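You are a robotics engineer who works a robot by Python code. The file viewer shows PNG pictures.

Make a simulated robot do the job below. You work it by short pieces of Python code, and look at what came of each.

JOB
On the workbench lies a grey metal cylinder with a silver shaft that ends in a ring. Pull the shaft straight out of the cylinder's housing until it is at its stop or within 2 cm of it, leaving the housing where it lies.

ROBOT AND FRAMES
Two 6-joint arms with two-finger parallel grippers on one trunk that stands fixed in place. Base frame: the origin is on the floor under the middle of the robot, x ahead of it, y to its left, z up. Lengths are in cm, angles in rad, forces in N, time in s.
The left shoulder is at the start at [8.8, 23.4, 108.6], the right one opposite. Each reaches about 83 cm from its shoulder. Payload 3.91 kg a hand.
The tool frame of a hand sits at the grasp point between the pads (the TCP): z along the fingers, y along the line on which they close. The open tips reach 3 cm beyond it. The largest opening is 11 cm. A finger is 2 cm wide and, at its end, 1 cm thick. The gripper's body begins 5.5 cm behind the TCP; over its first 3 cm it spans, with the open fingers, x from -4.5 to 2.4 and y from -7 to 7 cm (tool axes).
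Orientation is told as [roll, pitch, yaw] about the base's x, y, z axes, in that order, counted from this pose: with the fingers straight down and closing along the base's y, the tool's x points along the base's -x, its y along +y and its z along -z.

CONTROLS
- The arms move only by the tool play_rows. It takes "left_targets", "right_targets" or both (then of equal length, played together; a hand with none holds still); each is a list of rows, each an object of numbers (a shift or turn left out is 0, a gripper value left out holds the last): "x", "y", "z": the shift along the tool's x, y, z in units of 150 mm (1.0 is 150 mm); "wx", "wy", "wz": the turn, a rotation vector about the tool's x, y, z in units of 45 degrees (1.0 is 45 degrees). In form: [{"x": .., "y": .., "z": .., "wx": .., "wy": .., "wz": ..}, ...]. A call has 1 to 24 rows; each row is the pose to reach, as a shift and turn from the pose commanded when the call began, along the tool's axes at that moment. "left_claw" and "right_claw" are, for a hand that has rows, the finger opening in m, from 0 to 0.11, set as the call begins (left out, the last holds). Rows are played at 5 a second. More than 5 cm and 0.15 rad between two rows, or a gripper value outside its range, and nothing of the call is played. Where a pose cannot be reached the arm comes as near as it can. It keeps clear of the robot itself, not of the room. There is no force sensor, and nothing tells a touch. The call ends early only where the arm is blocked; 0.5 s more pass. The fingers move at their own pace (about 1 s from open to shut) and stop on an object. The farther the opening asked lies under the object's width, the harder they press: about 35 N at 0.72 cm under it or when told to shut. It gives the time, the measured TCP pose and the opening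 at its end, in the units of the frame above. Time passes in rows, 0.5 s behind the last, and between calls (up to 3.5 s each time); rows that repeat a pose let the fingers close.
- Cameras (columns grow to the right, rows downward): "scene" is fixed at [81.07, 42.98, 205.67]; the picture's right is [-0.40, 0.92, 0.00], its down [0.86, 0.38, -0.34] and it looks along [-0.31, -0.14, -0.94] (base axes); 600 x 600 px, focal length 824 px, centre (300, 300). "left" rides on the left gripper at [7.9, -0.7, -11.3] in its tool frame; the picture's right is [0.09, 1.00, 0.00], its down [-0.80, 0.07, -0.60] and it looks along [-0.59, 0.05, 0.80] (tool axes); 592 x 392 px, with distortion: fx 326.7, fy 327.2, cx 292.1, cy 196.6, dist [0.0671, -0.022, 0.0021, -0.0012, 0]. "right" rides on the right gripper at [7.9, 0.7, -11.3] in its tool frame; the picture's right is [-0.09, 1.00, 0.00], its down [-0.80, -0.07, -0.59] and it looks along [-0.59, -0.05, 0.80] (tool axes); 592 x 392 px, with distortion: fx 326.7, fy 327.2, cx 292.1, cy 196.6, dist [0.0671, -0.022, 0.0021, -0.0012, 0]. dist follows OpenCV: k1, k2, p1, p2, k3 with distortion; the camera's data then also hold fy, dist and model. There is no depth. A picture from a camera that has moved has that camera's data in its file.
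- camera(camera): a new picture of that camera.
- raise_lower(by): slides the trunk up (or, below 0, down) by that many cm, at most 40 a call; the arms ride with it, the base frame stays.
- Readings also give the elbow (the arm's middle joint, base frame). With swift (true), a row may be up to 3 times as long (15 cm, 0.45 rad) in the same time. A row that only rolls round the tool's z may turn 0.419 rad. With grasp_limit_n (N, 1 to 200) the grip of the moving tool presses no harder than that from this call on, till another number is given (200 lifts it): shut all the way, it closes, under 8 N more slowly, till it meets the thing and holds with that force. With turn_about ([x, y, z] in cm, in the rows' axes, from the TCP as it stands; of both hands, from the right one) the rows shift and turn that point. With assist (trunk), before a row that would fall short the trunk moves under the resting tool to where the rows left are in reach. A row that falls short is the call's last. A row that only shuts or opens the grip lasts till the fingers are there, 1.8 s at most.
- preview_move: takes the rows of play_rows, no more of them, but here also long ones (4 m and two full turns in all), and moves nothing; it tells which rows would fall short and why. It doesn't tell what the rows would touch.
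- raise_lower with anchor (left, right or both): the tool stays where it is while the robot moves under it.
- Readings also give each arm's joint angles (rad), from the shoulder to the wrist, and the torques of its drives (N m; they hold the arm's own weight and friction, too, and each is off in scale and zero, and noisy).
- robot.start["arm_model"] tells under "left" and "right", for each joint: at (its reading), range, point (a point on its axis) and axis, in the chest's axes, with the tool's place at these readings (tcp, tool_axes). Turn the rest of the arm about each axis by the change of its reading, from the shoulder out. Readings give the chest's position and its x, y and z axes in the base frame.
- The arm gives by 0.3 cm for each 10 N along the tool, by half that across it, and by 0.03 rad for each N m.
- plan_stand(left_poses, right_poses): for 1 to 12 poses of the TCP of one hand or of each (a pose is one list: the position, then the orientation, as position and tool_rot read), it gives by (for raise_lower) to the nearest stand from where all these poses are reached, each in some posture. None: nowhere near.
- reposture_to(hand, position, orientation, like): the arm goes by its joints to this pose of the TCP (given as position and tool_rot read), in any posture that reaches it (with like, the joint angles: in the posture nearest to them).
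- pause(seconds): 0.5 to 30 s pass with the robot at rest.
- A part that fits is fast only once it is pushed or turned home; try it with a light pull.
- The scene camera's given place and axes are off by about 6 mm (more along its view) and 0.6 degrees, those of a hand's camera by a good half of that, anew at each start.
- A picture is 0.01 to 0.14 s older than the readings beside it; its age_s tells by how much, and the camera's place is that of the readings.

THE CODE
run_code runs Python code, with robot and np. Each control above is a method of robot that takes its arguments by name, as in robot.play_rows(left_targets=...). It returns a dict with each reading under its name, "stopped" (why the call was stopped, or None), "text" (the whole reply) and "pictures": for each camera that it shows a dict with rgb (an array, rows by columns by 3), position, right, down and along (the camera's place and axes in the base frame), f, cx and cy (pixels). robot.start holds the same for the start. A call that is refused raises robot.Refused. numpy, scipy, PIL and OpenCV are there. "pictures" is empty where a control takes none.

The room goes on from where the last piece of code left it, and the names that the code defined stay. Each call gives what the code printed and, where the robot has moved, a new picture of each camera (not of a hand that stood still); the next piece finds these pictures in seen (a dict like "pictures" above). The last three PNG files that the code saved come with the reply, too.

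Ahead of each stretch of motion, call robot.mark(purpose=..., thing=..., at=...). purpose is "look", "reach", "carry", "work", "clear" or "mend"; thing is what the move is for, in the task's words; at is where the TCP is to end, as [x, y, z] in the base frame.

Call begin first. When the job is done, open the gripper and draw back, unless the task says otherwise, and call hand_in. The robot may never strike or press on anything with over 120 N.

Request:
begin()

```text
The code runs in /workdir/runs/start0.
time: 0.0
left_position: [27.72, 37.88, 121.28]
left_tool_rot: [-0.002, 0.001, 0.0]
left_gripper_width: 11.02
left_joint angles: [0.522, 2.416, 0.0, 1.953, -0.607, 1.766, -2.756]
left_joint torques: [1.78, 6.6, 1.36, -5.76, 0.02, 0.15, 0.02]
left_elbow: [0.72, 47.02, 133.44]
right_position: [59.18, 11.05, 115.33]
right_tool_rot: [-0.002, 0.001, 0.0]
right_gripper_width: 11.01
right_joint angles: [2.068, -0.18, 0.0, 0.136, 0.48, -2.012, 0.635]
right_joint torques: [12.47, 7.91, -0.17, 4.11, -0.02, 0.18, -0.12]
right_elbow: [36.64, -4.55, 123.5]
trunk travel left (down, up): [-57.9, 36.1]
chest position: [0.38, 0.17, 108.35]
chest axes: [[1.0, 0.0002, -0.0033], [-0.0002, 1.0, -0.0025], [0.0033, 0.0025, 1.0]]
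at 0 s; pictures: scene, right, left
```

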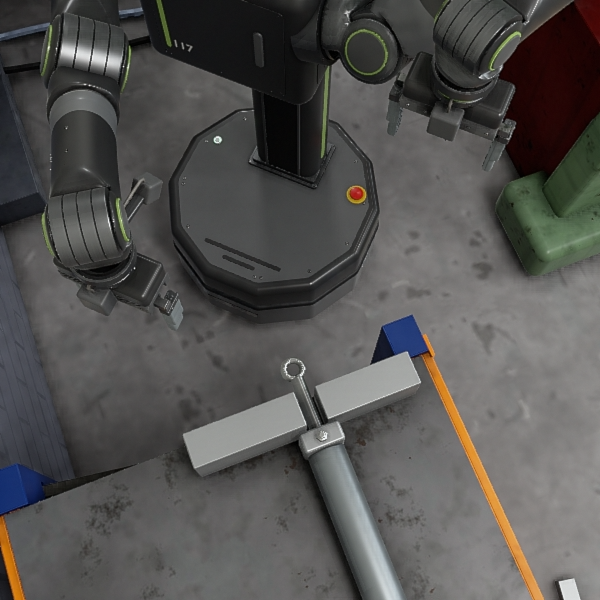

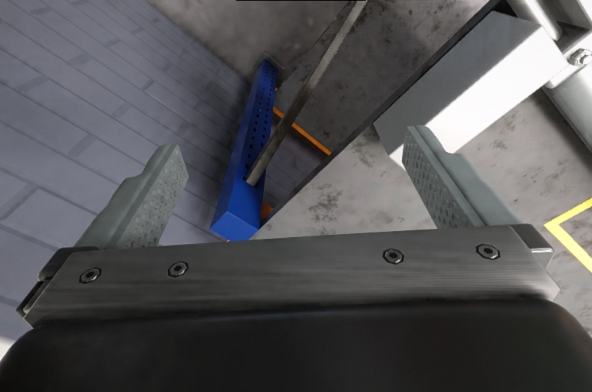

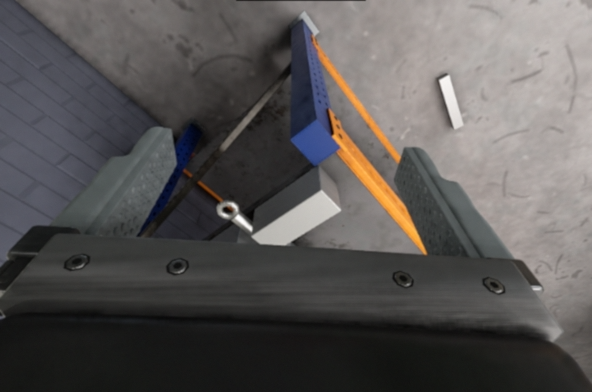

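```python
from PIL import Image
import cv2
S=robot.start
for k,v in S.items():
    if k not in('pictures','text'): print(k,v)
for k,p in S['pictures'].items():
    print(k,{a:b for a,b in p.items() if a!='rgb'})
    Image.fromarray(p['rgb']).save(f's0_{k}.png')
def crop(rgb,box,s,name):
    im=Image.fromarray(rgb).crop(box); im=im.resize((im.width*s,im.height*s),Image.BICUBIC); im.save(name)
crop(S['pictures']['scene']['rgb'],(240,330,400,490),6,'c1.png')
crop(S['pictures']['left']['rgb'],(190,130,370,260),6,'c2.png')
crop(S['pictures']['right']['rgb'],(400,0,592,180),5,'c3.png')
```

```text
stopped None
time 0.0
left_position [27.72, 37.88, 121.28]
left_tool_rot [-0.002, 0.001, 0.0]
left_gripper_width 11.02
left_joint angles [0.522, 2.416, 0.0, 1.953, -0.607, 1.766, -2.756]
left_joint torques [1.78, 6.6, 1.36, -5.76, 0.02, 0.15, 0.02]
left_elbow [0.72, 47.02, 133.44]
right_position [59.18, 11.05, 115.33]
right_tool_rot [-0.002, 0.001, 0.0]
right_gripper_width 11.01
right_joint angles [2.068, -0.18, 0.0, 0.136, 0.48, -2.012, 0.635]
right_joint torques [12.47, 7.91, -0.17, 4.11, -0.02, 0.18, -0.12]
right_elbow [36.64, -4.55, 123.5]
trunk travel left (down, up) [-57.9, 36.1]
chest position [0.38, 0.17, 108.35]
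chest axes [[1.0, 0.0002, -0.0033], [-0.0002, 1.0, -0.0025], [0.0033, 0.0025, 1.0]]
arm_model {'left': {'at': [0.5215, 2.41501, 0.0, 1.95302, -0.60703, 1.76645, -2.75587], 'range': [[-1.15192, 2.96706], [-0.40143, 2.56563], [0.0, 0.0], [0.03491, 2.51327], [-2.86234, 2.86234], [-2.00713, 2.00713], [-3.00197, 3.00197]], 'point': [[7.64, 16.23, 0.08], [8.5, 23.17, 0.33], [5.55, 30.32, 7.43], [0.4, 46.76, 24.96], [8.94, 44.5, 28.42], [26.85, 37.22, 32.32], [26.88, 37.24, 26.82]], 'axis': [[0.0008, -0.9683, -0.2498], [0.8655, -0.1244, 0.4852], [0.0, 0.0, 0.0], [0.4146, 0.7216, -0.5544], [-0.9079, 0.3695, -0.198], [0.3759, 0.9267, 0.0057], [-0.0055, -0.0039, 1.0]], 'slides': [False, False, False, False, False, False, False], 'tcp': [26.95, 37.29, 13.32], 'tool_axes': [[-1.0, -0.0003, -0.0055], [-0.0003, 1.0, 0.0039], [0.0055, 0.0039, -1.0]]}, 'right': {'at': [2.06839, -0.17977, 0.0, 0.13596, 0.48066, -2.01289, 0.6353], 'range': [[-1.15192, 2.96706], [-0.40143, 2.56563], [0.0, 0.0], [0.03491, 2.51327], [-2.86234, 2.86234], [-2.00713, 2.00713], [-3.00197, 3.00197]], 'point': [[7.64, -16.77, 0.0], [9.16, -23.14, 2.47], [17.53, -17.79, 5.84], [36.12, -4.85, 15.42], [44.02, -0.18, 17.84], [58.32, 10.36, 26.39], [58.35, 10.38, 20.89]], 'axis': [[-0.0008, -0.9695, 0.245], [0.4801, -0.2153, -0.8504], [0.0, 0.0, 0.0], [0.3647, -0.8326, 0.4167], [0.7254, 0.5347, 0.4335], [0.5934, -0.8049, 0.0], [0.0052, 0.0038, -1.0]], 'slides': [False, False, False, False, False, False, False], 'tcp': [58.42, 10.44, 7.39], 'tool_axes': [[-1.0, 0.0, -0.0052], [0.0, 1.0, 0.0038], [0.0052, 0.0038, -1.0]]}}
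scene {'position': array([ 81.07,  42.98, 205.67]), 'right': array([-0.4019,  0.9157,  0.    ]), 'down': array([ 0.8615,  0.3781, -0.339 ]), 'along': array([-0.3104, -0.1362, -0.9408]), 'f': 824.2, 'cx': 300.0, 'cy': 300.0, 'age_s': 0.092}
right {'position': array([ 51.34,  11.72, 126.63]), 'right': array([ 0.0866,  0.9962, -0.0024]), 'down': array([ 0.8019, -0.0683,  0.5935]), 'along': array([ 0.5911, -0.0534, -0.8049]), 'f': 326.7, 'cx': 292.1, 'cy': 196.6, 'fy': 327.2, 'dist': array([ 0.0671, -0.022 ,  0.0021, -0.0012,  0.    ]), 'model': 'radial', 'age_s': 0.05}
left {'position': array([ 19.92,  37.21, 132.76]), 'right': array([-0.0883,  0.9961, -0.0011]), 'down': array([0.8008, 0.0717, 0.5946]), 'along': array([ 0.5924,  0.0516, -0.804 ]), 'f': 326.7, 'cx': 292.1, 'cy': 196.6, 'fy': 327.2, 'dist': array([ 0.0671, -0.022 ,  0.0021, -0.0012,  0.    ]), 'model': 'radial', 'age_s': 0.041}
at 0 s; pictures: c1.png, c2.png, c3.png
```

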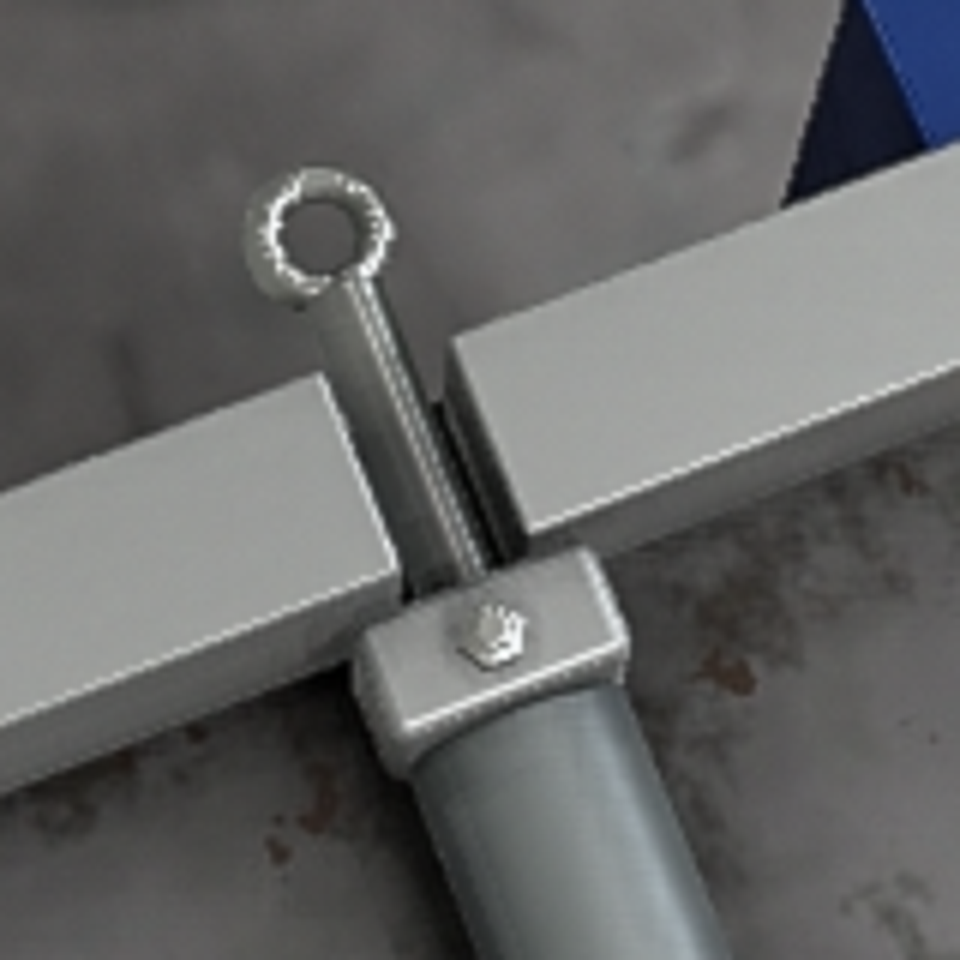

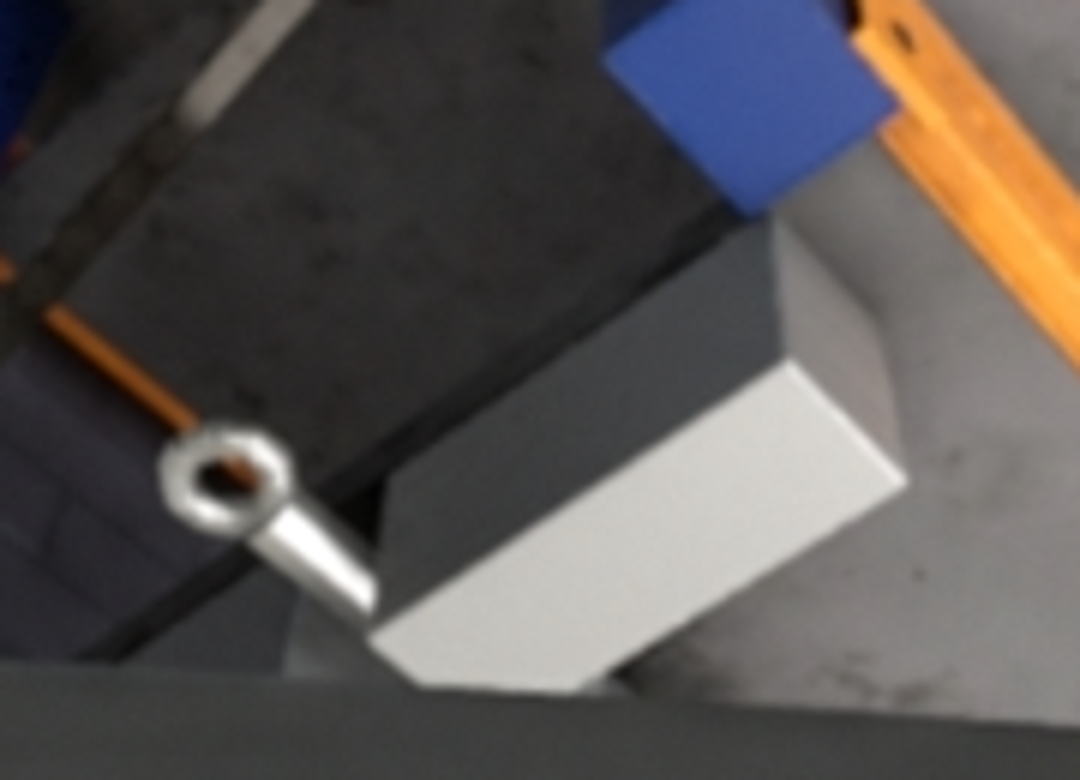

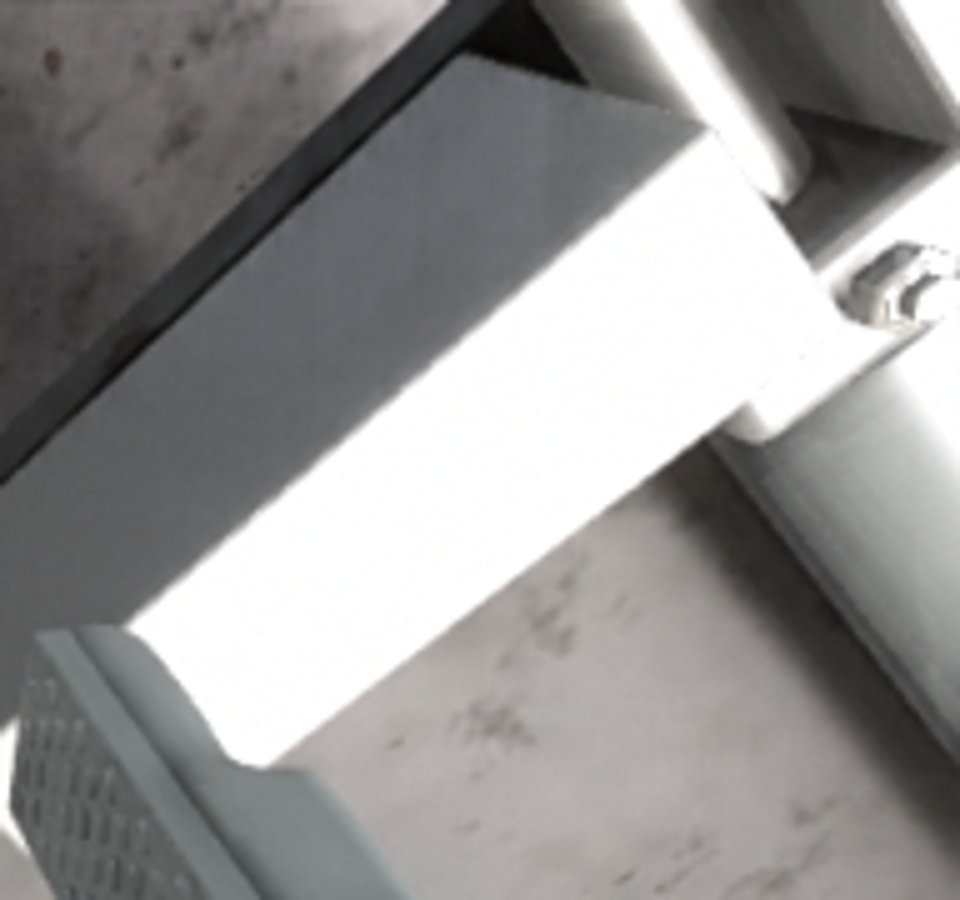

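```python
def ray(p,uv):
    u,v=uv
    if 'dist' in p:
        K=np.array([[p['f'],0,p['cx']],[0,p['fy'],p['cy']],[0,0,1]])
        x,y=cv2.undistortPoints(np.array([[[u,v]]],float),K,np.array(p['dist']))[0,0]
    else:
        x,y=(u-p['cx'])/p['f'],(v-p['cy'])/p['f']
    d=x*p['right']+y*p['down']+p['along']
    return np.array(p['position']),d/np.linalg.norm(d)
def tri(*rs):
    A=np.zeros((3,3));b=np.zeros(3)
    for o,d in rs:
        M=np.eye(3)-np.outer(d,d);A+=M;b+=M@o
    X=np.linalg.solve(A,b)
    return X,[round(float(np.linalg.norm(np.cross(X-o,d))),2) for o,d in rs]
def atz(p,uv,z):
    o,d=ray(p,uv);return o+d*(z-o[2])/d[2]
def proj(p,X):
    X=np.array(X,float)-p['position']
    c=np.array([X@p['right'],X@p['down'],X@p['along']])
    if 'dist' in p:
        K=np.array([[p['f'],0,p['cx']],[0,p['fy'],p['cy']],[0,0,1]])
        return cv2.projectPoints(c[None],np.zeros(3),np.zeros(3),K,np.array(p['dist']))[0][0,0]
    return np.array([p['cx']+p['f']*c[0]/c[2],p['cy']+p['f']*c[1]/c[2]])
np.set_printoptions(precision=2,suppress=True)
P=S['pictures'];sc,L,R=P['scene'],P['left'],P['right']
c1=lambda x,y:(240+x/6-.5,330+y/6-.5)
c2=lambda x,y:(190+x/6-.5,130+y/6-.5)
c3=lambda x,y:(400+x/5-.5,y/5-.5)
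print('ring',tri(ray(sc,c1(318,237)),ray(L,c2(227,480))))
print('Lblock front inner top',tri(ray(sc,c1(453,340)),ray(L,c2(370,638))))
print('Lblock front outer top',tri(ray(sc,(408,351)),ray(L,c2(790,361))))
print('Lblock back outer top',tri(ray(sc,(421,380)),ray(L,c2(907,481))))
print('Rblock front inner top',tri(ray(sc,c1(320,374)),ray(R,c3(708,128))))
print('Rblock front outer top',tri(ray(sc,(183,433)),ray(R,(386,160))))
print('bolt',tri(ray(sc,c1(495,635)),ray(R,c3(930,290))))
crop(sc['rgb'],(160,300,460,600),3,'c1.png')
crop(R['rgb'],(340,0,592,250),4,'c3.png')
```

```text
ring (array([53.52, 29.74, 91.86]), [0.01, 0.01])
Lblock front inner top (array([55.4 , 33.95, 95.57]), [0.0, 0.0])
Lblock front outer top (array([45.67, 43.66, 95.68]), [0.15, 0.15])
Lblock back outer top (array([48.84, 46.86, 95.81]), [0.07, 0.07])
Rblock front inner top (array([57.82, 31.42, 96.41]), [0.34, 0.34])
Rblock front outer top (array([68.86, 20.2 , 97.12]), [0.48, 0.48])
bolt (array([61.32, 37.3 , 94.72]), [0.29, 0.29])
at 0 s; pictures: c1.png, c3.png
```

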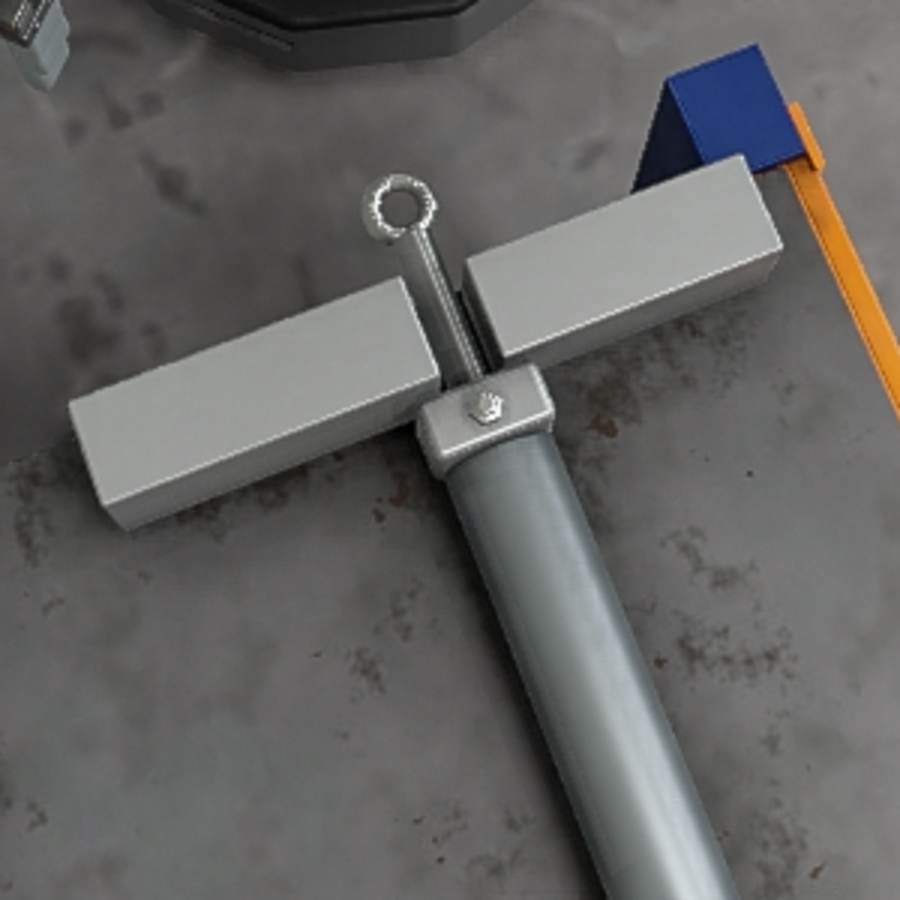

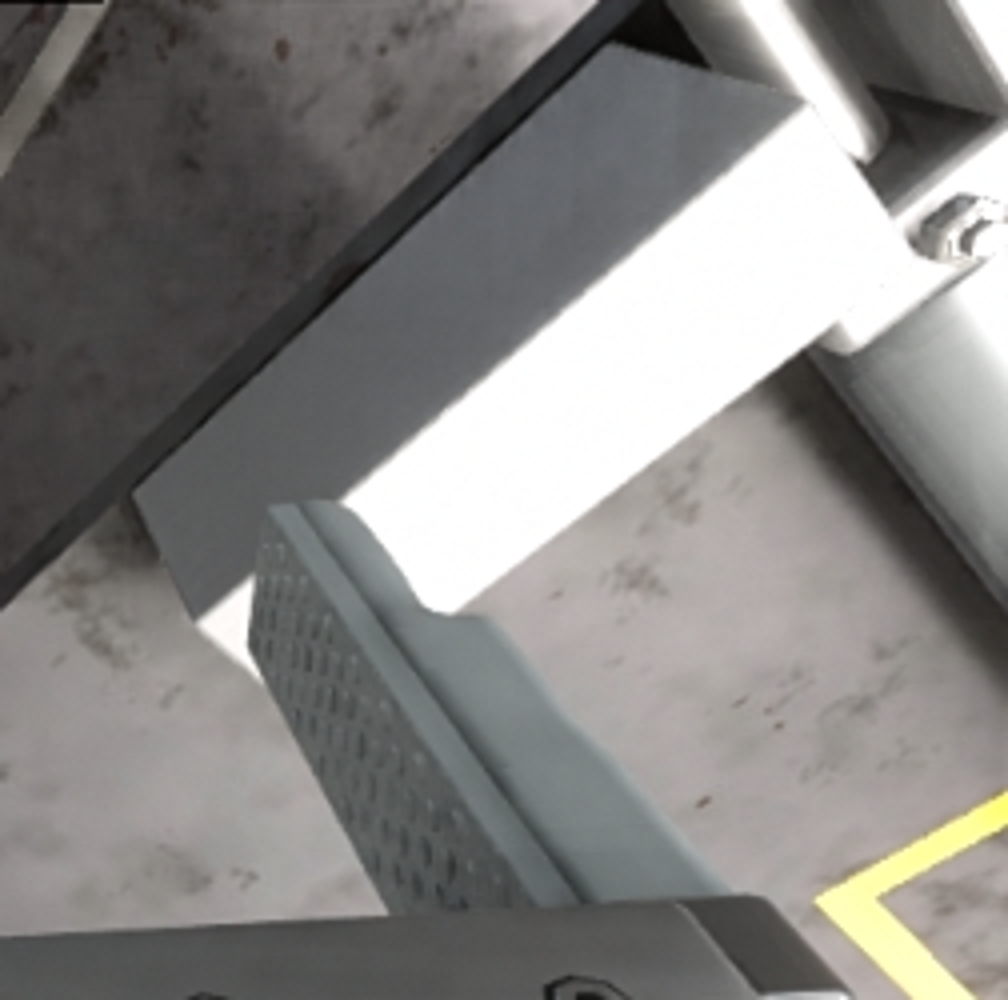

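```python
from scipy.spatial.transform import Rotation as Rot
c4=lambda x,y:(160+x/3-.5,300+y/3-.5)
z=91.9
a1,a2=atz(sc,c4(447,485),z),atz(sc,c4(607,899),z)
b1,b2=atz(sc,c4(553,437),z),atz(sc,c4(737,899),z)
print(a1,a2,b1,b2)
for p,q in((a1,a2),(b1,b2)): print(np.degrees(np.arctan2(*(q-p)[1::-1])))
e1,e2=atz(sc,c4(69,403),95.8),atz(sc,c4(742,154),95.8)
print(e1,e2,np.degrees(np.arctan2(*(e2-e1)[1::-1])))
print('ring',atz(sc,c1(245,237),z),atz(sc,c1(393,237),z),atz(sc,c1(318,167),z),atz(sc,c1(318,306),z))
print('shaft',atz(sc,c1(315,310),z),atz(sc,c1(382,283),z))
R0=np.diag([-1.,1,-1])
def RM(rpy): return Rot.from_euler('xyz',rpy).as_matrix()@R0
def row(p0,Ra,p,Rb):
    d=Ra.T@(np.array(p)-p0)/15; w=Rot.from_matrix(Ra.T@Rb).as_rotvec()/(np.pi/4)
    return dict(x=float(d[0]),y=float(d[1]),z=float(d[2]),wx=float(w[0]),wy=float(w[1]),wz=float(w[2]))
cp=np.array(S['left_position']);cR=RM(S['left_tool_rot'])
ax=np.array([-.7071,-.7071,0]);ring=np.array([53.5,29.7,91.9])
Rg=RM([0,0,np.pi/4])
rows=[row(cp,cR,ring+[0,0,12]+ax*3,Rg),row(cp,cR,ring,Rg)]+[row(cp,cR,ring+ax*s,Rg) for s in range(3,48,3)]
r=robot.preview_move(left_targets=rows);print(r['text'])
```

```text
[64.57 37.01 91.9 ] [78.09 50.44 91.9 ] [60.6 40.6 91.9] [75.83 55.59 91.9 ]
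44.78773195140992
44.524160423504355
[68.58 20.32 95.8 ] [45.73 43.64 95.8 ] 134.4195147717369
ring [54.22 28.14 91.9 ] [52.81 31.36 91.9 ] [51.95 29.03 91.9 ] [55.07 30.41 91.9 ]
shaft [55.18 30.38 91.9 ] [53.95 31.57 91.9 ]
left hand would fall short: row 1, 2, 3, 4, 5, 6, 7, 8, 9, 10, 11, 12, 13, 14, 15, 16, 17 (row 1: joint 2 at its end (1 is at the shoulder); short by 24.5 cm and 0.611 rad; no clear posture reaches the last pose from here; with assist the robot looks for a place from which the rows are in reach)
at 0 s; pictures: scene
```

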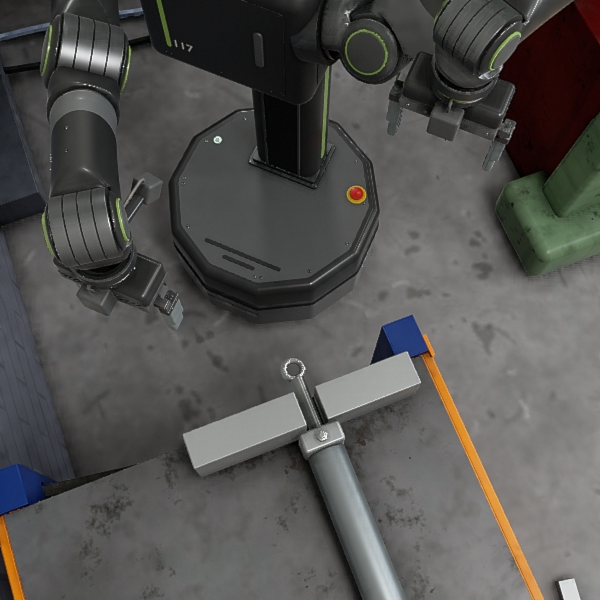

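```python
from scipy.optimize import least_squares
AM=S['arm_model']
chest0=np.array(S['chest position']);CA=np.array(S['chest axes']).T
def fk(h,q,dz=0,full=False):
    m=AM[h];Rr=np.eye(3);t=np.zeros(3);pts=[]
    for i in range(7):
        a=np.array(m['axis'][i]);p=np.array(m['point'][i])
        pts.append(Rr@p+t)
        if np.linalg.norm(a)>0:
            Ri=Rot.from_rotvec(a/np.linalg.norm(a)*(q[i]-m['at'][i])).as_matrix()
            t=t+Rr@(p-Ri@p);Rr=Rr@Ri
    c=chest0+[0,0,dz]
    P_=c+CA@(Rr@np.array(m['tcp'])+t);Rt=CA@Rr@np.array(m['tool_axes']).T
    if full: return P_,Rt,np.array([c+CA@x for x in pts])
    return P_,Rt
for h in('left','right'): print(fk(h,AM[h]['at'],full=True))
idx=[0,1,3,4,5,6]
rng=np.array(AM['left']['range'])
def ik(h,p,Rt,q0,dz=0):
    def f(x):
        q=np.zeros(7);q[idx]=x;P_,R_=fk(h,q,dz)
        return np.r_[P_-p,20*Rot.from_matrix(R_@Rt.T).as_rotvec()]
    s=least_squares(f,np.clip(np.array(q0)[idx],rng[idx,0]+1e-4,rng[idx,1]-1e-4),bounds=(rng[idx,0],rng[idx,1]),max_nfev=60)
    q=np.zeros(7);q[idx]=s.x;return q,np.linalg.norm(s.fun)
def allik(h,p,Rt,dz=0,n=25):
    out=[];g=np.random.default_rng(0)
    for i in range(n):
        q,e=ik(h,p,Rt,g.uniform(rng[:,0],rng[:,1]),dz)
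        if e<.05 and not any(np.abs(q-o).max()<.05 for o in out): out.append(q)
    return out
for dz in(-15,0,15,30):
    for s in(0,20,35):
        print(dz,s,[ (q,fk('left',q,dz,True)[2][3].round(0)) for q in allik('left',ring+ax*s,Rg,dz,16)])
```

```text
(array([ 27.37,  37.5 , 121.49]), array([[-1., -0.,  0.],
       [-0.,  1.,  0.],
       [-0.,  0., -1.]]), array([[  8.02,  16.4 , 108.36],
       [  8.88,  23.34, 108.59],
       [  5.95,  30.51, 115.69],
       [  0.85,  46.99, 133.19],
       [  9.4 ,  44.74, 136.63],
       [ 27.33,  37.48, 140.49],
       [ 27.34,  37.48, 134.99]]))
(array([ 58.82,  10.64, 115.52]), array([[-1., -0.,  0.],
       [-0.,  1.,  0.],
       [-0.,  0., -1.]]), array([[  8.02, -16.6 , 108.37],
       [  9.55, -22.96, 110.85],
       [ 17.93, -17.6 , 114.18],
       [ 36.55,  -4.63, 123.66],
       [ 44.46,   0.04, 126.05],
       [ 58.79,  10.61, 134.52],
       [ 58.8 ,  10.61, 129.02]]))
-15 0 []
-15 20 []
-15 35 []
0 0 []
0 20 []
0 35 []
15 0 []
15 20 []
15 35 []
30 0 [(array([ 0.41,  0.23,  0.  ,  1.33,  0.24, -1.73,  0.83]), array([ 25.,  31., 108.]))]
30 20 [(array([ 0.03, -0.26,  0.  ,  1.83, -0.27, -1.85,  0.72]), array([ 11.,  14., 105.]))]
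30 35 []
at 0 s; pictures: none, as the robot has not moved
```

```python
def rodr(a,t):
    K=np.array([[0,-a[2],a[1]],[a[2],0,-a[0]],[-a[1],a[0],0]]);return np.eye(3)+np.sin(t)*K+(1-np.cos(t))*K@K
MD={h:dict(a=[np.array(a)/max(np.linalg.norm(a),1e-9) for a in AM[h]['axis']],p=np.array(AM[h]['point']),at=np.array(AM[h]['at']),tcp=np.array(AM[h]['tcp']),T=np.array(AM[h]['tool_axes']).T) for h in AM}
OFF={h:np.array(S[h+'_position'])-fk(h,AM[h]['at'])[0] for h in AM}
def fkj(h,q,dz):
    m=MD[h];Rr=CA.copy();t=chest0+[0,0,dz]+OFF[h];ps=[];as_=[]
    for i in idx:
        p=m['p'][i];ps.append(Rr@p+t);as_.append(Rr@m['a'][i])
        Ri=rodr(m['a'][i],q[i]-m['at'][i]);t=t+Rr@(p-Ri@p);Rr=Rr@Ri
    P_=Rr@m['tcp']+t;ps=np.array(ps);as_=np.array(as_)
    J=np.r_[np.cross(as_,P_-ps).T,as_.T]
    return P_,Rr@m['T'],J,ps
def ik2(h,p,Rt,q0,dz,it=40):
    q=np.array(q0,float)
    for k in range(it):
        P_,R_,J,ps=fkj(h,q,dz)
        e=np.r_[p-P_,20*Rot.from_matrix(Rt@R_.T).as_rotvec()]
        if np.linalg.norm(e)<.02:return q,True
        J=J.copy();J[3:]*=20
        d=np.linalg.solve(J.T@J+.5*np.eye(6),J.T@e);d*=min(1,.5/np.abs(d).max())
        q[idx]+=d;q=np.clip(q,rng[:,0],rng[:,1])
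    return q,False
def sols(h,p,Rt,dz,n=10):
    out=[];g=np.random.default_rng(1)
    for i in range(n):
        q,ok=ik2(h,p,Rt,g.uniform(rng[:,0],rng[:,1]),dz)
        if ok and not any(np.abs(q-o).max()<.1 for o in out): out.append(q)
    return out
def track(h,q,Rt,dz,smax=45):
    last=q;sm=0
    for s in np.arange(2.5,smax+.1,2.5):
        q,ok=ik2(h,ring+ax*s,Rt,last,dz,15)
        if not ok or np.abs(q-last).max()>.6:break
        last=q;sm=s
    return sm,last
import time;t0=time.time()
for h in('right','left'):
  for tilt in(0,20,40,60,80):
    Rt=RM([0,-np.radians(tilt),np.pi/4])
    for dz in(-20,-10,0,10,20,30,35):
        for q in sols(h,ring,Rt,dz,8):
            sm,ql=track(h,q,Rt,dz)
            print(h,tilt,dz,'smax',sm,q[idx],ql[idx],'elb',fkj(h,ql,dz)[3][2].round(0))
print(time.time()-t0, RM([0,-.5,np.pi/4])[:,2])
```

```text
left 0 30 smax 22.5 [ 0.4   0.23  1.35  0.23 -1.75  0.84] [-0.04 -0.38  1.88 -0.39 -1.82  0.66] elb [  9.  11. 106.]
left 0 35 smax 22.5 [ 0.4   0.2   1.19  0.21 -1.59  0.81] [-0.06 -0.33  1.73 -0.33 -1.67  0.72] elb [  9.  12. 110.]
left 20 20 smax 15.0 [ 0.36  0.15  1.76 -0.11 -1.88  0.79] [ 0.09 -0.39  2.08 -0.66 -1.82  0.51] elb [13. 10. 96.]
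left 20 30 smax 15.0 [ 0.28  0.1   1.53 -0.15 -1.56  0.82] [-0.02 -0.33  1.84 -0.56 -1.53  0.67] elb [ 10.  13. 105.]
left 20 35 smax 17.5 [ 0.27  0.09  1.37 -0.17 -1.4   0.85] [-0.09 -0.37  1.71 -0.59 -1.35  0.73] elb [  8.  11. 110.]
left 40 10 smax 7.5 [ 0.39  0.02  2.02 -0.51 -1.87  0.6 ] [ 0.27 -0.3   2.17 -0.81 -1.78  0.41] elb [19. 13. 86.]
left 40 10 smax 7.5 [ 0.39  0.02  2.02  2.63  1.87 -2.55] [ 0.27 -0.3   2.17  2.33  1.78 -2.73] elb [19. 13. 86.]
left 40 20 smax 7.5 [ 0.23 -0.03  1.84 -0.52 -1.55  0.71] [ 0.08 -0.3   1.98 -0.75 -1.47  0.59] elb [13. 13. 95.]
left 40 20 smax 7.5 [ 0.23 -0.03  1.84  2.62  1.55 -2.43] [ 0.08 -0.3   1.98  2.39  1.47 -2.55] elb [13. 13. 95.]
left 40 30 smax 10.0 [ 0.16 -0.04  1.57 -0.55 -1.25  0.87] [-0.05 -0.32  1.75 -0.8  -1.17  0.79] elb [  9.  13. 105.]
left 40 30 smax 10.0 [ 0.16 -0.04  1.57  2.59  1.25 -2.27] [-0.05 -0.32  1.75  2.34  1.17 -2.35] elb [  9.  13. 105.]
left 40 35 smax 12.5 [ 0.16 -0.03  1.4  -0.59 -1.11  0.97] [-0.1  -0.35  1.61 -0.88 -1.02  0.92] elb [  7.  12. 110.]
left 40 35 smax 12.5 [ 0.16 -0.03  1.4   2.55  1.11 -2.17] [-0.1  -0.35  1.61  2.26  1.02 -2.22] elb [  7.  12. 110.]
left 60 -10 smax 7.5 [ 0.74  0.    2.2  -0.83 -2.01  0.24] [ 0.69 -0.4   2.33 -1.2  -1.82  0.01] elb [29.  8. 74.]
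left 60 -10 smax 2.5 [ 0.74  0.    2.2   2.31  2.01 -2.9 ] [ 0.73 -0.11  2.25  2.19  1.97 -2.99] elb [33. 17. 73.]
left 60 0 smax 5.0 [ 0.45 -0.11  2.17 -0.84 -1.69  0.39] [ 0.37 -0.37  2.26 -1.03 -1.55  0.26] elb [21. 10. 78.]
left 60 0 smax 5.0 [ 0.45 -0.11  2.17  2.31  1.69 -2.75] [ 0.37 -0.38  2.26  2.11  1.55 -2.88] elb [21. 10. 78.]
left 60 10 smax 5.0 [ 0.23 -0.17  2.03 -0.85 -1.39  0.58] [ 0.12 -0.4   2.11 -1.   -1.25  0.49] elb [14. 10. 86.]
left 60 10 smax 5.0 [ 0.23 -0.17  2.03  2.3   1.38 -2.57] [ 0.12 -0.4   2.11  2.14  1.25 -2.66] elb [14. 10. 86.]
left 60 20 smax 5.0 [ 0.1  -0.16  1.8  -0.9  -1.13  0.82] [-0.01 -0.34  1.88 -1.04 -1.04  0.77] elb [10. 12. 95.]
left 60 20 smax 5.0 [ 0.1  -0.16  1.8   2.24  1.13 -2.32] [-0.01 -0.34  1.88  2.11  1.04 -2.37] elb [10. 12. 95.]
left 60 30 smax 10.0 [ 0.07 -0.13  1.49 -1.04 -0.93  1.14] [-0.14 -0.4   1.62 -1.32 -0.81  1.16] elb [  6.  10. 106.]
left 60 30 smax 10.0 [ 0.07 -0.13  1.49  2.11  0.93 -2.  ] [-0.14 -0.4   1.62  1.82  0.81 -1.98] elb [  6.  10. 106.]
left 60 35 smax 12.5 [ 0.1  -0.11  1.29 -1.14 -0.85  1.35] [-0.16 -0.4   1.45 -1.5  -0.77  1.42] elb [  6.  10. 111.]
left 60 35 smax 12.5 [ 0.1  -0.11  1.29  2.    0.85 -1.79] [-0.16 -0.4   1.45  1.64  0.77 -1.72] elb [  6.  10. 111.]
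left 80 -20 smax 5.0 [ 0.86 -0.04  2.24 -0.98 -1.75  0.1 ] [ 0.84 -0.3   2.32 -1.19 -1.63 -0.04] elb [33. 10. 66.]
left 80 -10 smax 2.5 [ 0.53 -0.18  2.24 -1.02 -1.44  0.26] [ 0.5  -0.32  2.28 -1.11 -1.35  0.2 ] elb [25. 12. 70.]
left 80 -10 smax 2.5 [ 0.53 -0.18  2.24  2.12  1.43 -2.88] [ 0.5  -0.32  2.28  2.03  1.35 -2.95] elb [25. 11. 70.]
left 80 0 smax 2.5 [ 0.26 -0.26  2.13 -1.08 -1.14  0.5 ] [ 0.21 -0.39  2.17 -1.15 -1.05  0.45] elb [16. 10. 77.]
left 80 0 smax 2.5 [ 0.26 -0.26  2.13  2.06  1.14 -2.64] [ 0.21 -0.39  2.17  1.99  1.05 -2.69] elb [16. 10. 77.]
left 80 10 smax 2.5 [ 0.09 -0.25  1.94 -1.21 -0.92  0.83] [ 0.03 -0.36  1.98 -1.29 -0.86  0.82] elb [11. 12. 85.]
left 80 10 smax 2.5 [ 0.09 -0.25  1.94  1.93  0.92 -2.31] [ 0.03 -0.36  1.97  1.86  0.86 -2.32] elb [11. 12. 85.]
left 80 20 smax 5.0 [ 0.03 -0.21  1.66 -1.43 -0.82  1.25] [-0.09 -0.36  1.72 -1.6  -0.74  1.29] elb [ 8. 11. 95.]
left 80 20 smax 5.0 [ 0.03 -0.21  1.66  1.71  0.82 -1.89] [-0.09 -0.36  1.72  1.54  0.74 -1.85] elb [ 8. 11. 95.]
left 80 30 smax 10.0 [ 0.06 -0.15  1.27 -1.7  -0.83  1.72] [-0.14 -0.37  1.39 -2.   -0.8   1.82] elb [  6.  11. 106.]
left 80 30 smax 10.0 [ 0.06 -0.15  1.27  1.44  0.83 -1.42] [-0.14 -0.37  1.39  1.14  0.8  -1.32] elb [  6.  11. 106.]
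left 80 35 smax 12.5 [ 0.13 -0.12  1.02 -1.83 -0.88  1.98] [-0.11 -0.36  1.17 -2.13 -0.91  2.05] elb [  7.  12. 110.]
left 80 35 smax 12.5 [ 0.13 -0.12  1.01  1.31  0.88 -1.16] [-0.11 -0.36  1.17  1.01  0.91 -1.09] elb [  7.  12. 110.]
3.935610294342041 [ 0.34  0.34 -0.88]
at 0 s; pictures: none, as the robot has not moved
```

```python
def Rfrom(zv,yv):
    zv=np.array(zv,float);zv/=np.linalg.norm(zv);yv=np.array(yv,float);yv-=zv*(yv@zv);yv/=np.linalg.norm(yv)
    return np.c_[np.cross(yv,zv),yv,zv]
for h,psis in(('right',(60,75,90,105)),('left',(-30,-15,0,15))):
  for psi in psis:
    for sg in(1,-1):
      Rt=Rfrom([np.cos(np.radians(psi)),np.sin(np.radians(psi)),0],[0,0,sg])
      for dz in(-20,-10,0,10,20,30):
        for q in sols(h,ring,Rt,dz,8):
            sm,ql=track(h,q,Rt,dz)
            if sm>=20: print(h,psi,sg,dz,'smax',sm,q[idx],ql[idx],'elb',fkj(h,ql,dz)[3][2].round(0))
for tilt in(-10,-20,-25):
  for dy in(0,-10,-20):
    Rt=RM([0,-np.radians(tilt),np.pi/4+np.radians(dy)])
    for dz in(30,35):
        for q in sols('left',ring,Rt,dz,8):
            sm,ql=track('left',q,Rt,dz)
            print(tilt,dy,dz,'smax',sm,q[idx],ql[idx])
```

```text
left -30 1 10 smax 25.0 [-0.06  0.55  1.85  1.71 -0.43 -2.68] [-0.61 -0.31  2.34  1.22 -0.89 -2.94] elb [-8. 12. 89.]
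left -30 1 10 smax 25.0 [-0.06  0.55  1.85 -1.44  0.43  0.46] [-0.61 -0.31  2.34 -1.92  0.89  0.21] elb [-8. 12. 89.]
left -30 1 20 smax 30.0 [-0.06  0.41  1.55 -1.03  0.55 -0.15] [-0.73 -0.39  2.01 -1.59  0.91 -0.36] elb [-10.   9. 102.]
left -30 1 30 smax 37.5 [ 0.03  0.32  1.11 -0.76  0.76 -0.6 ] [-0.74 -0.4   1.58 -1.28  0.98 -0.89] elb [-10.   9. 112.]
left -30 -1 10 smax 25.0 [-0.06  0.55  1.85 -1.44  0.43 -2.68] [-0.61 -0.31  2.34 -1.92  0.89 -2.93] elb [-8. 12. 89.]
left -30 -1 10 smax 25.0 [-0.06  0.55  1.85  1.71 -0.43  0.46] [-0.61 -0.31  2.34  1.22 -0.89  0.21] elb [-8. 12. 89.]
left -30 -1 20 smax 30.0 [-0.06  0.41  1.55  2.11 -0.55 -0.15] [-0.73 -0.39  2.01  1.56 -0.91 -0.36] elb [-10.   9. 102.]
left -30 -1 30 smax 37.5 [ 0.03  0.32  1.11  2.38 -0.76 -0.6 ] [-0.74 -0.4   1.58  1.86 -0.98 -0.89] elb [-10.   9. 112.]
left -15 1 10 smax 20.0 [-0.1   0.41  1.96  0.87 -0.3  -2.01] [-0.56 -0.36  2.31  1.07 -0.65 -2.86] elb [-6. 10. 89.]
left -15 1 10 smax 20.0 [-0.1   0.41  1.97 -2.27  0.3   1.14] [-0.56 -0.36  2.31 -2.07  0.65  0.28] elb [-6. 10. 89.]
left -15 1 20 smax 22.5 [-0.11  0.29  1.65 -1.17  0.27 -0.11] [-0.61 -0.33  1.98 -1.5   0.58 -0.36] elb [-8. 11. 99.]
left -15 1 30 smax 30.0 [-0.04  0.23  1.24 -0.56  0.5  -0.83] [-0.65 -0.37  1.58 -1.    0.75 -1.03] elb [ -8.  10. 110.]
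left -15 -1 10 smax 20.0 [-0.1   0.41  1.97 -2.27  0.3  -2.  ] [-0.56 -0.36  2.31 -2.07  0.65 -2.86] elb [-6. 10. 89.]
left -15 -1 10 smax 20.0 [-0.1   0.41  1.96  0.87 -0.3   1.14] [-0.56 -0.36  2.31  1.07 -0.65  0.28] elb [-6. 10. 89.]
left -15 -1 20 smax 22.5 [-0.11  0.29  1.65  1.97 -0.27 -0.11] [-0.61 -0.33  1.98  1.64 -0.58 -0.36] elb [-8. 11. 99.]
left -15 -1 30 smax 30.0 [-0.04  0.23  1.24 -0.56  0.5   2.31] [-0.65 -0.37  1.58 -1.    0.75  2.12] elb [ -8.  10. 110.]
left 0 1 30 smax 25.0 [-0.07  0.12  1.3  -0.03  0.34 -1.42] [-0.58 -0.4   1.54 -0.62  0.6  -1.35] elb [ -6.   9. 110.]
left 0 -1 30 smax 25.0 [-0.07  0.12  1.3  -0.03  0.34  1.72] [-0.58 -0.4   1.54 -0.62  0.6   1.79] elb [ -6.   9. 110.]
-10 0 30 smax 7.5 [ 0.47  0.27  1.22 -2.74  1.81 -2.31] [ 0.32  0.15  1.48 -2.84  1.91 -2.25]
-10 0 30 smax 25.0 [ 0.47  0.27  1.22  0.4  -1.8   0.83] [-0.02 -0.34  1.86 -0.24 -1.96  0.72]
-10 0 35 smax 5.0 [ 0.48  0.25  1.04 -2.77  1.64 -2.37] [ 0.36  0.17  1.24 -2.83  1.72 -2.31]
-10 0 35 smax 27.5 [ 0.48  0.25  1.04  0.37 -1.64  0.77] [-0.1  -0.38  1.74 -0.27 -1.77  0.71]
-10 -10 30 smax 5.0 [ 0.48  0.27  1.2  -2.77  1.82 -2.49] [ 0.38  0.19  1.39 -2.83  1.9  -2.44]
-10 -10 30 smax 25.0 [ 0.48  0.27  1.2   0.37 -1.82  0.65] [-0.01 -0.35  1.85 -0.27 -1.97  0.54]
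-10 -10 35 smax 2.5 [ 0.49  0.24  1.02 -2.8   1.66 -2.54] [ 0.43  0.2   1.13 -2.83  1.7  -2.51]
-10 -10 35 smax 27.5 [ 0.49  0.24  1.02  0.34 -1.66  0.6 ] [-0.09 -0.39  1.73 -0.3  -1.78  0.54]
-10 -20 30 smax 2.5 [ 0.49  0.26  1.19 -2.81  1.83 -2.67] [ 0.44  0.22  1.29 -2.83  1.88 -2.64]
-10 -20 30 smax 12.5 [ 0.49  0.26  1.19  0.34 -1.83  0.48] [ 0.25  0.02  1.6   0.12 -1.99  0.53]
-10 -20 35 smax 0 [ 0.5   0.23  1.01 -2.83  1.67 -2.71] [ 0.5   0.23  1.01 -2.83  1.67 -2.71]
-10 -20 35 smax 27.5 [ 0.5   0.23  1.01  0.31 -1.67  0.43] [-0.08 -0.4   1.71 -0.33 -1.79  0.37]
-20 0 30 smax 10.0 [ 0.55  0.31  1.04 -2.59  1.84 -2.35] [ 0.33  0.16  1.44 -2.69  1.98 -2.21]
-20 0 30 smax 10.0 [ 0.55  0.31  1.04  0.55 -1.84  0.8 ] [ 0.33  0.16  1.44  0.45 -1.98  0.93]
-20 0 35 smax 15.0 [ 0.57  0.28  0.83 -2.63  1.68 -2.43] [ 0.23  0.05  1.43 -2.82  1.88 -2.25]
-20 0 35 smax 30.0 [ 0.57  0.28  0.83  0.51 -1.68  0.71] [-0.08 -0.35  1.71 -0.11 -1.88  0.76]
-20 -10 30 smax 7.5 [ 0.57  0.29  1.01 -2.65  1.87 -2.52] [ 0.4   0.19  1.33 -2.72  1.99 -2.41]
-20 -10 30 smax 7.5 [ 0.57  0.29  1.01  0.49 -1.87  0.62] [ 0.4   0.19  1.33  0.43 -1.99  0.73]
-20 -10 35 smax 12.5 [ 0.6   0.27  0.79 -2.69  1.7  -2.59] [ 0.3   0.08  1.33 -2.83  1.89 -2.44]
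-20 -10 35 smax 30.0 [ 0.6   0.27  0.79  0.45 -1.69  0.55] [-0.06 -0.36  1.68 -0.17 -1.91  0.59]
-20 -20 30 smax 5.0 [ 0.59  0.28  0.98 -2.72  1.89 -2.69] [ 0.47  0.21  1.21 -2.76  1.98 -2.62]
-20 -20 30 smax 5.0 [ 0.59  0.28  0.98  0.42 -1.89  0.45] [ 0.47  0.21  1.21  0.38 -1.98  0.52]
-20 -20 35 smax 10.0 [ 0.62  0.25  0.76 -2.75  1.71 -2.76] [ 0.37  0.11  1.22 -2.86  1.89 -2.62]
-20 -20 35 smax 30.0 [ 0.62  0.25  0.76  0.39 -1.71  0.38] [-0.04 -0.38  1.65 -0.24 -1.93  0.42]
-25 0 30 smax 10.0 [ 0.59  0.33  0.93 -2.53  1.86 -2.37] [ 0.36  0.18  1.37 -2.6   2.   -2.2 ]
-25 0 30 smax 10.0 [ 0.59  0.33  0.93  0.61 -1.86  0.77] [ 0.36  0.18  1.37  0.54 -2.    0.94]
-25 0 35 smax 20.0 [ 0.63  0.3   0.69 -2.57  1.68 -2.47] [ 0.16 -0.03  1.49 -2.83  1.93 -2.24]
-25 0 35 smax 32.5 [ 0.63  0.3   0.69  0.57 -1.68  0.67] [-0.11 -0.37  1.7  -0.07 -1.91  0.77]
-25 -10 30 smax 5.0 [ 0.62  0.3   0.89 -2.61  1.89 -2.55] [ 0.49  0.24  1.14 -2.62  1.98 -2.45]
-25 -10 30 smax 5.0 [ 0.62  0.3   0.89  0.53 -1.89  0.59] [ 0.49  0.24  1.14  0.52 -1.98  0.69]
-25 -10 35 smax 17.5 [ 0.67  0.28  0.63 -2.65  1.69 -2.64] [ 0.24  0.    1.39 -2.84  1.96 -2.41]
-25 -10 35 smax 32.5 [ 0.67  0.28  0.63  0.49 -1.69  0.5 ] [-0.08 -0.39  1.66 -0.14 -1.95  0.61]
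-25 -20 30 smax 2.5 [ 0.64  0.28  0.86 -2.69  1.91 -2.72] [ 0.57  0.25  1.   -2.7   1.96 -2.67]
-25 -20 30 smax 2.5 [ 0.64  0.28  0.86  0.45 -1.91  0.42] [ 0.57  0.25  1.    0.45 -1.96  0.47]
-25 -20 35 smax 12.5 [ 0.7   0.26  0.58 -2.73  1.7  -2.8 ] [ 0.36  0.08  1.22 -2.83  1.95 -2.6 ]
-25 -20 35 smax 20.0 [ 0.7   0.26  0.58  0.42 -1.7   0.34] [ 0.21 -0.07  1.42  0.16 -2.01  0.56]
at 0 s; pictures: none, as the robot has not moved
```

```python
def rpy(Rt): return [float(x) for x in Rot.from_matrix(Rt@R0).as_euler('xyz')]
def ps(Rt,smax,dzp=0):
    poses=[[float(x) for x in ring+ax*s+[0,0,dzp]]+rpy(Rt) for s in np.linspace(0,smax,5)]
    r=robot.plan_stand(left_poses=poses);return r['text']
for tilt in(10,0,-10,-20):
    for sm in(15,20,23,26,30):
        print(tilt,sm,ps(RM([0,-np.radians(tilt),np.pi/4]),sm))
for psi in(-30,-15,0):
    for sm in(15,20,25,30):
        print('side',psi,sm,ps(Rfrom([np.cos(np.radians(psi)),np.sin(np.radians(psi)),0],[0,0,1]),sm))
```

```text
10 15 by: 30.0
10 20 by: None
10 23 by: None
10 26 by: None
10 30 by: None
0 15 by: 30.0
0 20 by: None
0 23 by: None
0 26 by: None
0 30 by: None
-10 15 by: 30.0
-10 20 by: 30.0
-10 23 by: None
-10 26 by: None
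-10 30 by: None
-20 15 by: None
-20 20 by: None
-20 23 by: None
-20 26 by: None
-20 30 by: None
side -30 15 by: 0.0
side -30 20 by: 10.0
side -30 25 by: 30.0
side -30 30 by: None
side -15 15 by: 10.0
side -15 20 by: 30.0
side -15 25 by: None
side -15 30 by: None
side 0 15 by: 30.0
side 0 20 by: None
side 0 25 by: None
side 0 30 by: None
at 0 s; pictures: scene
```

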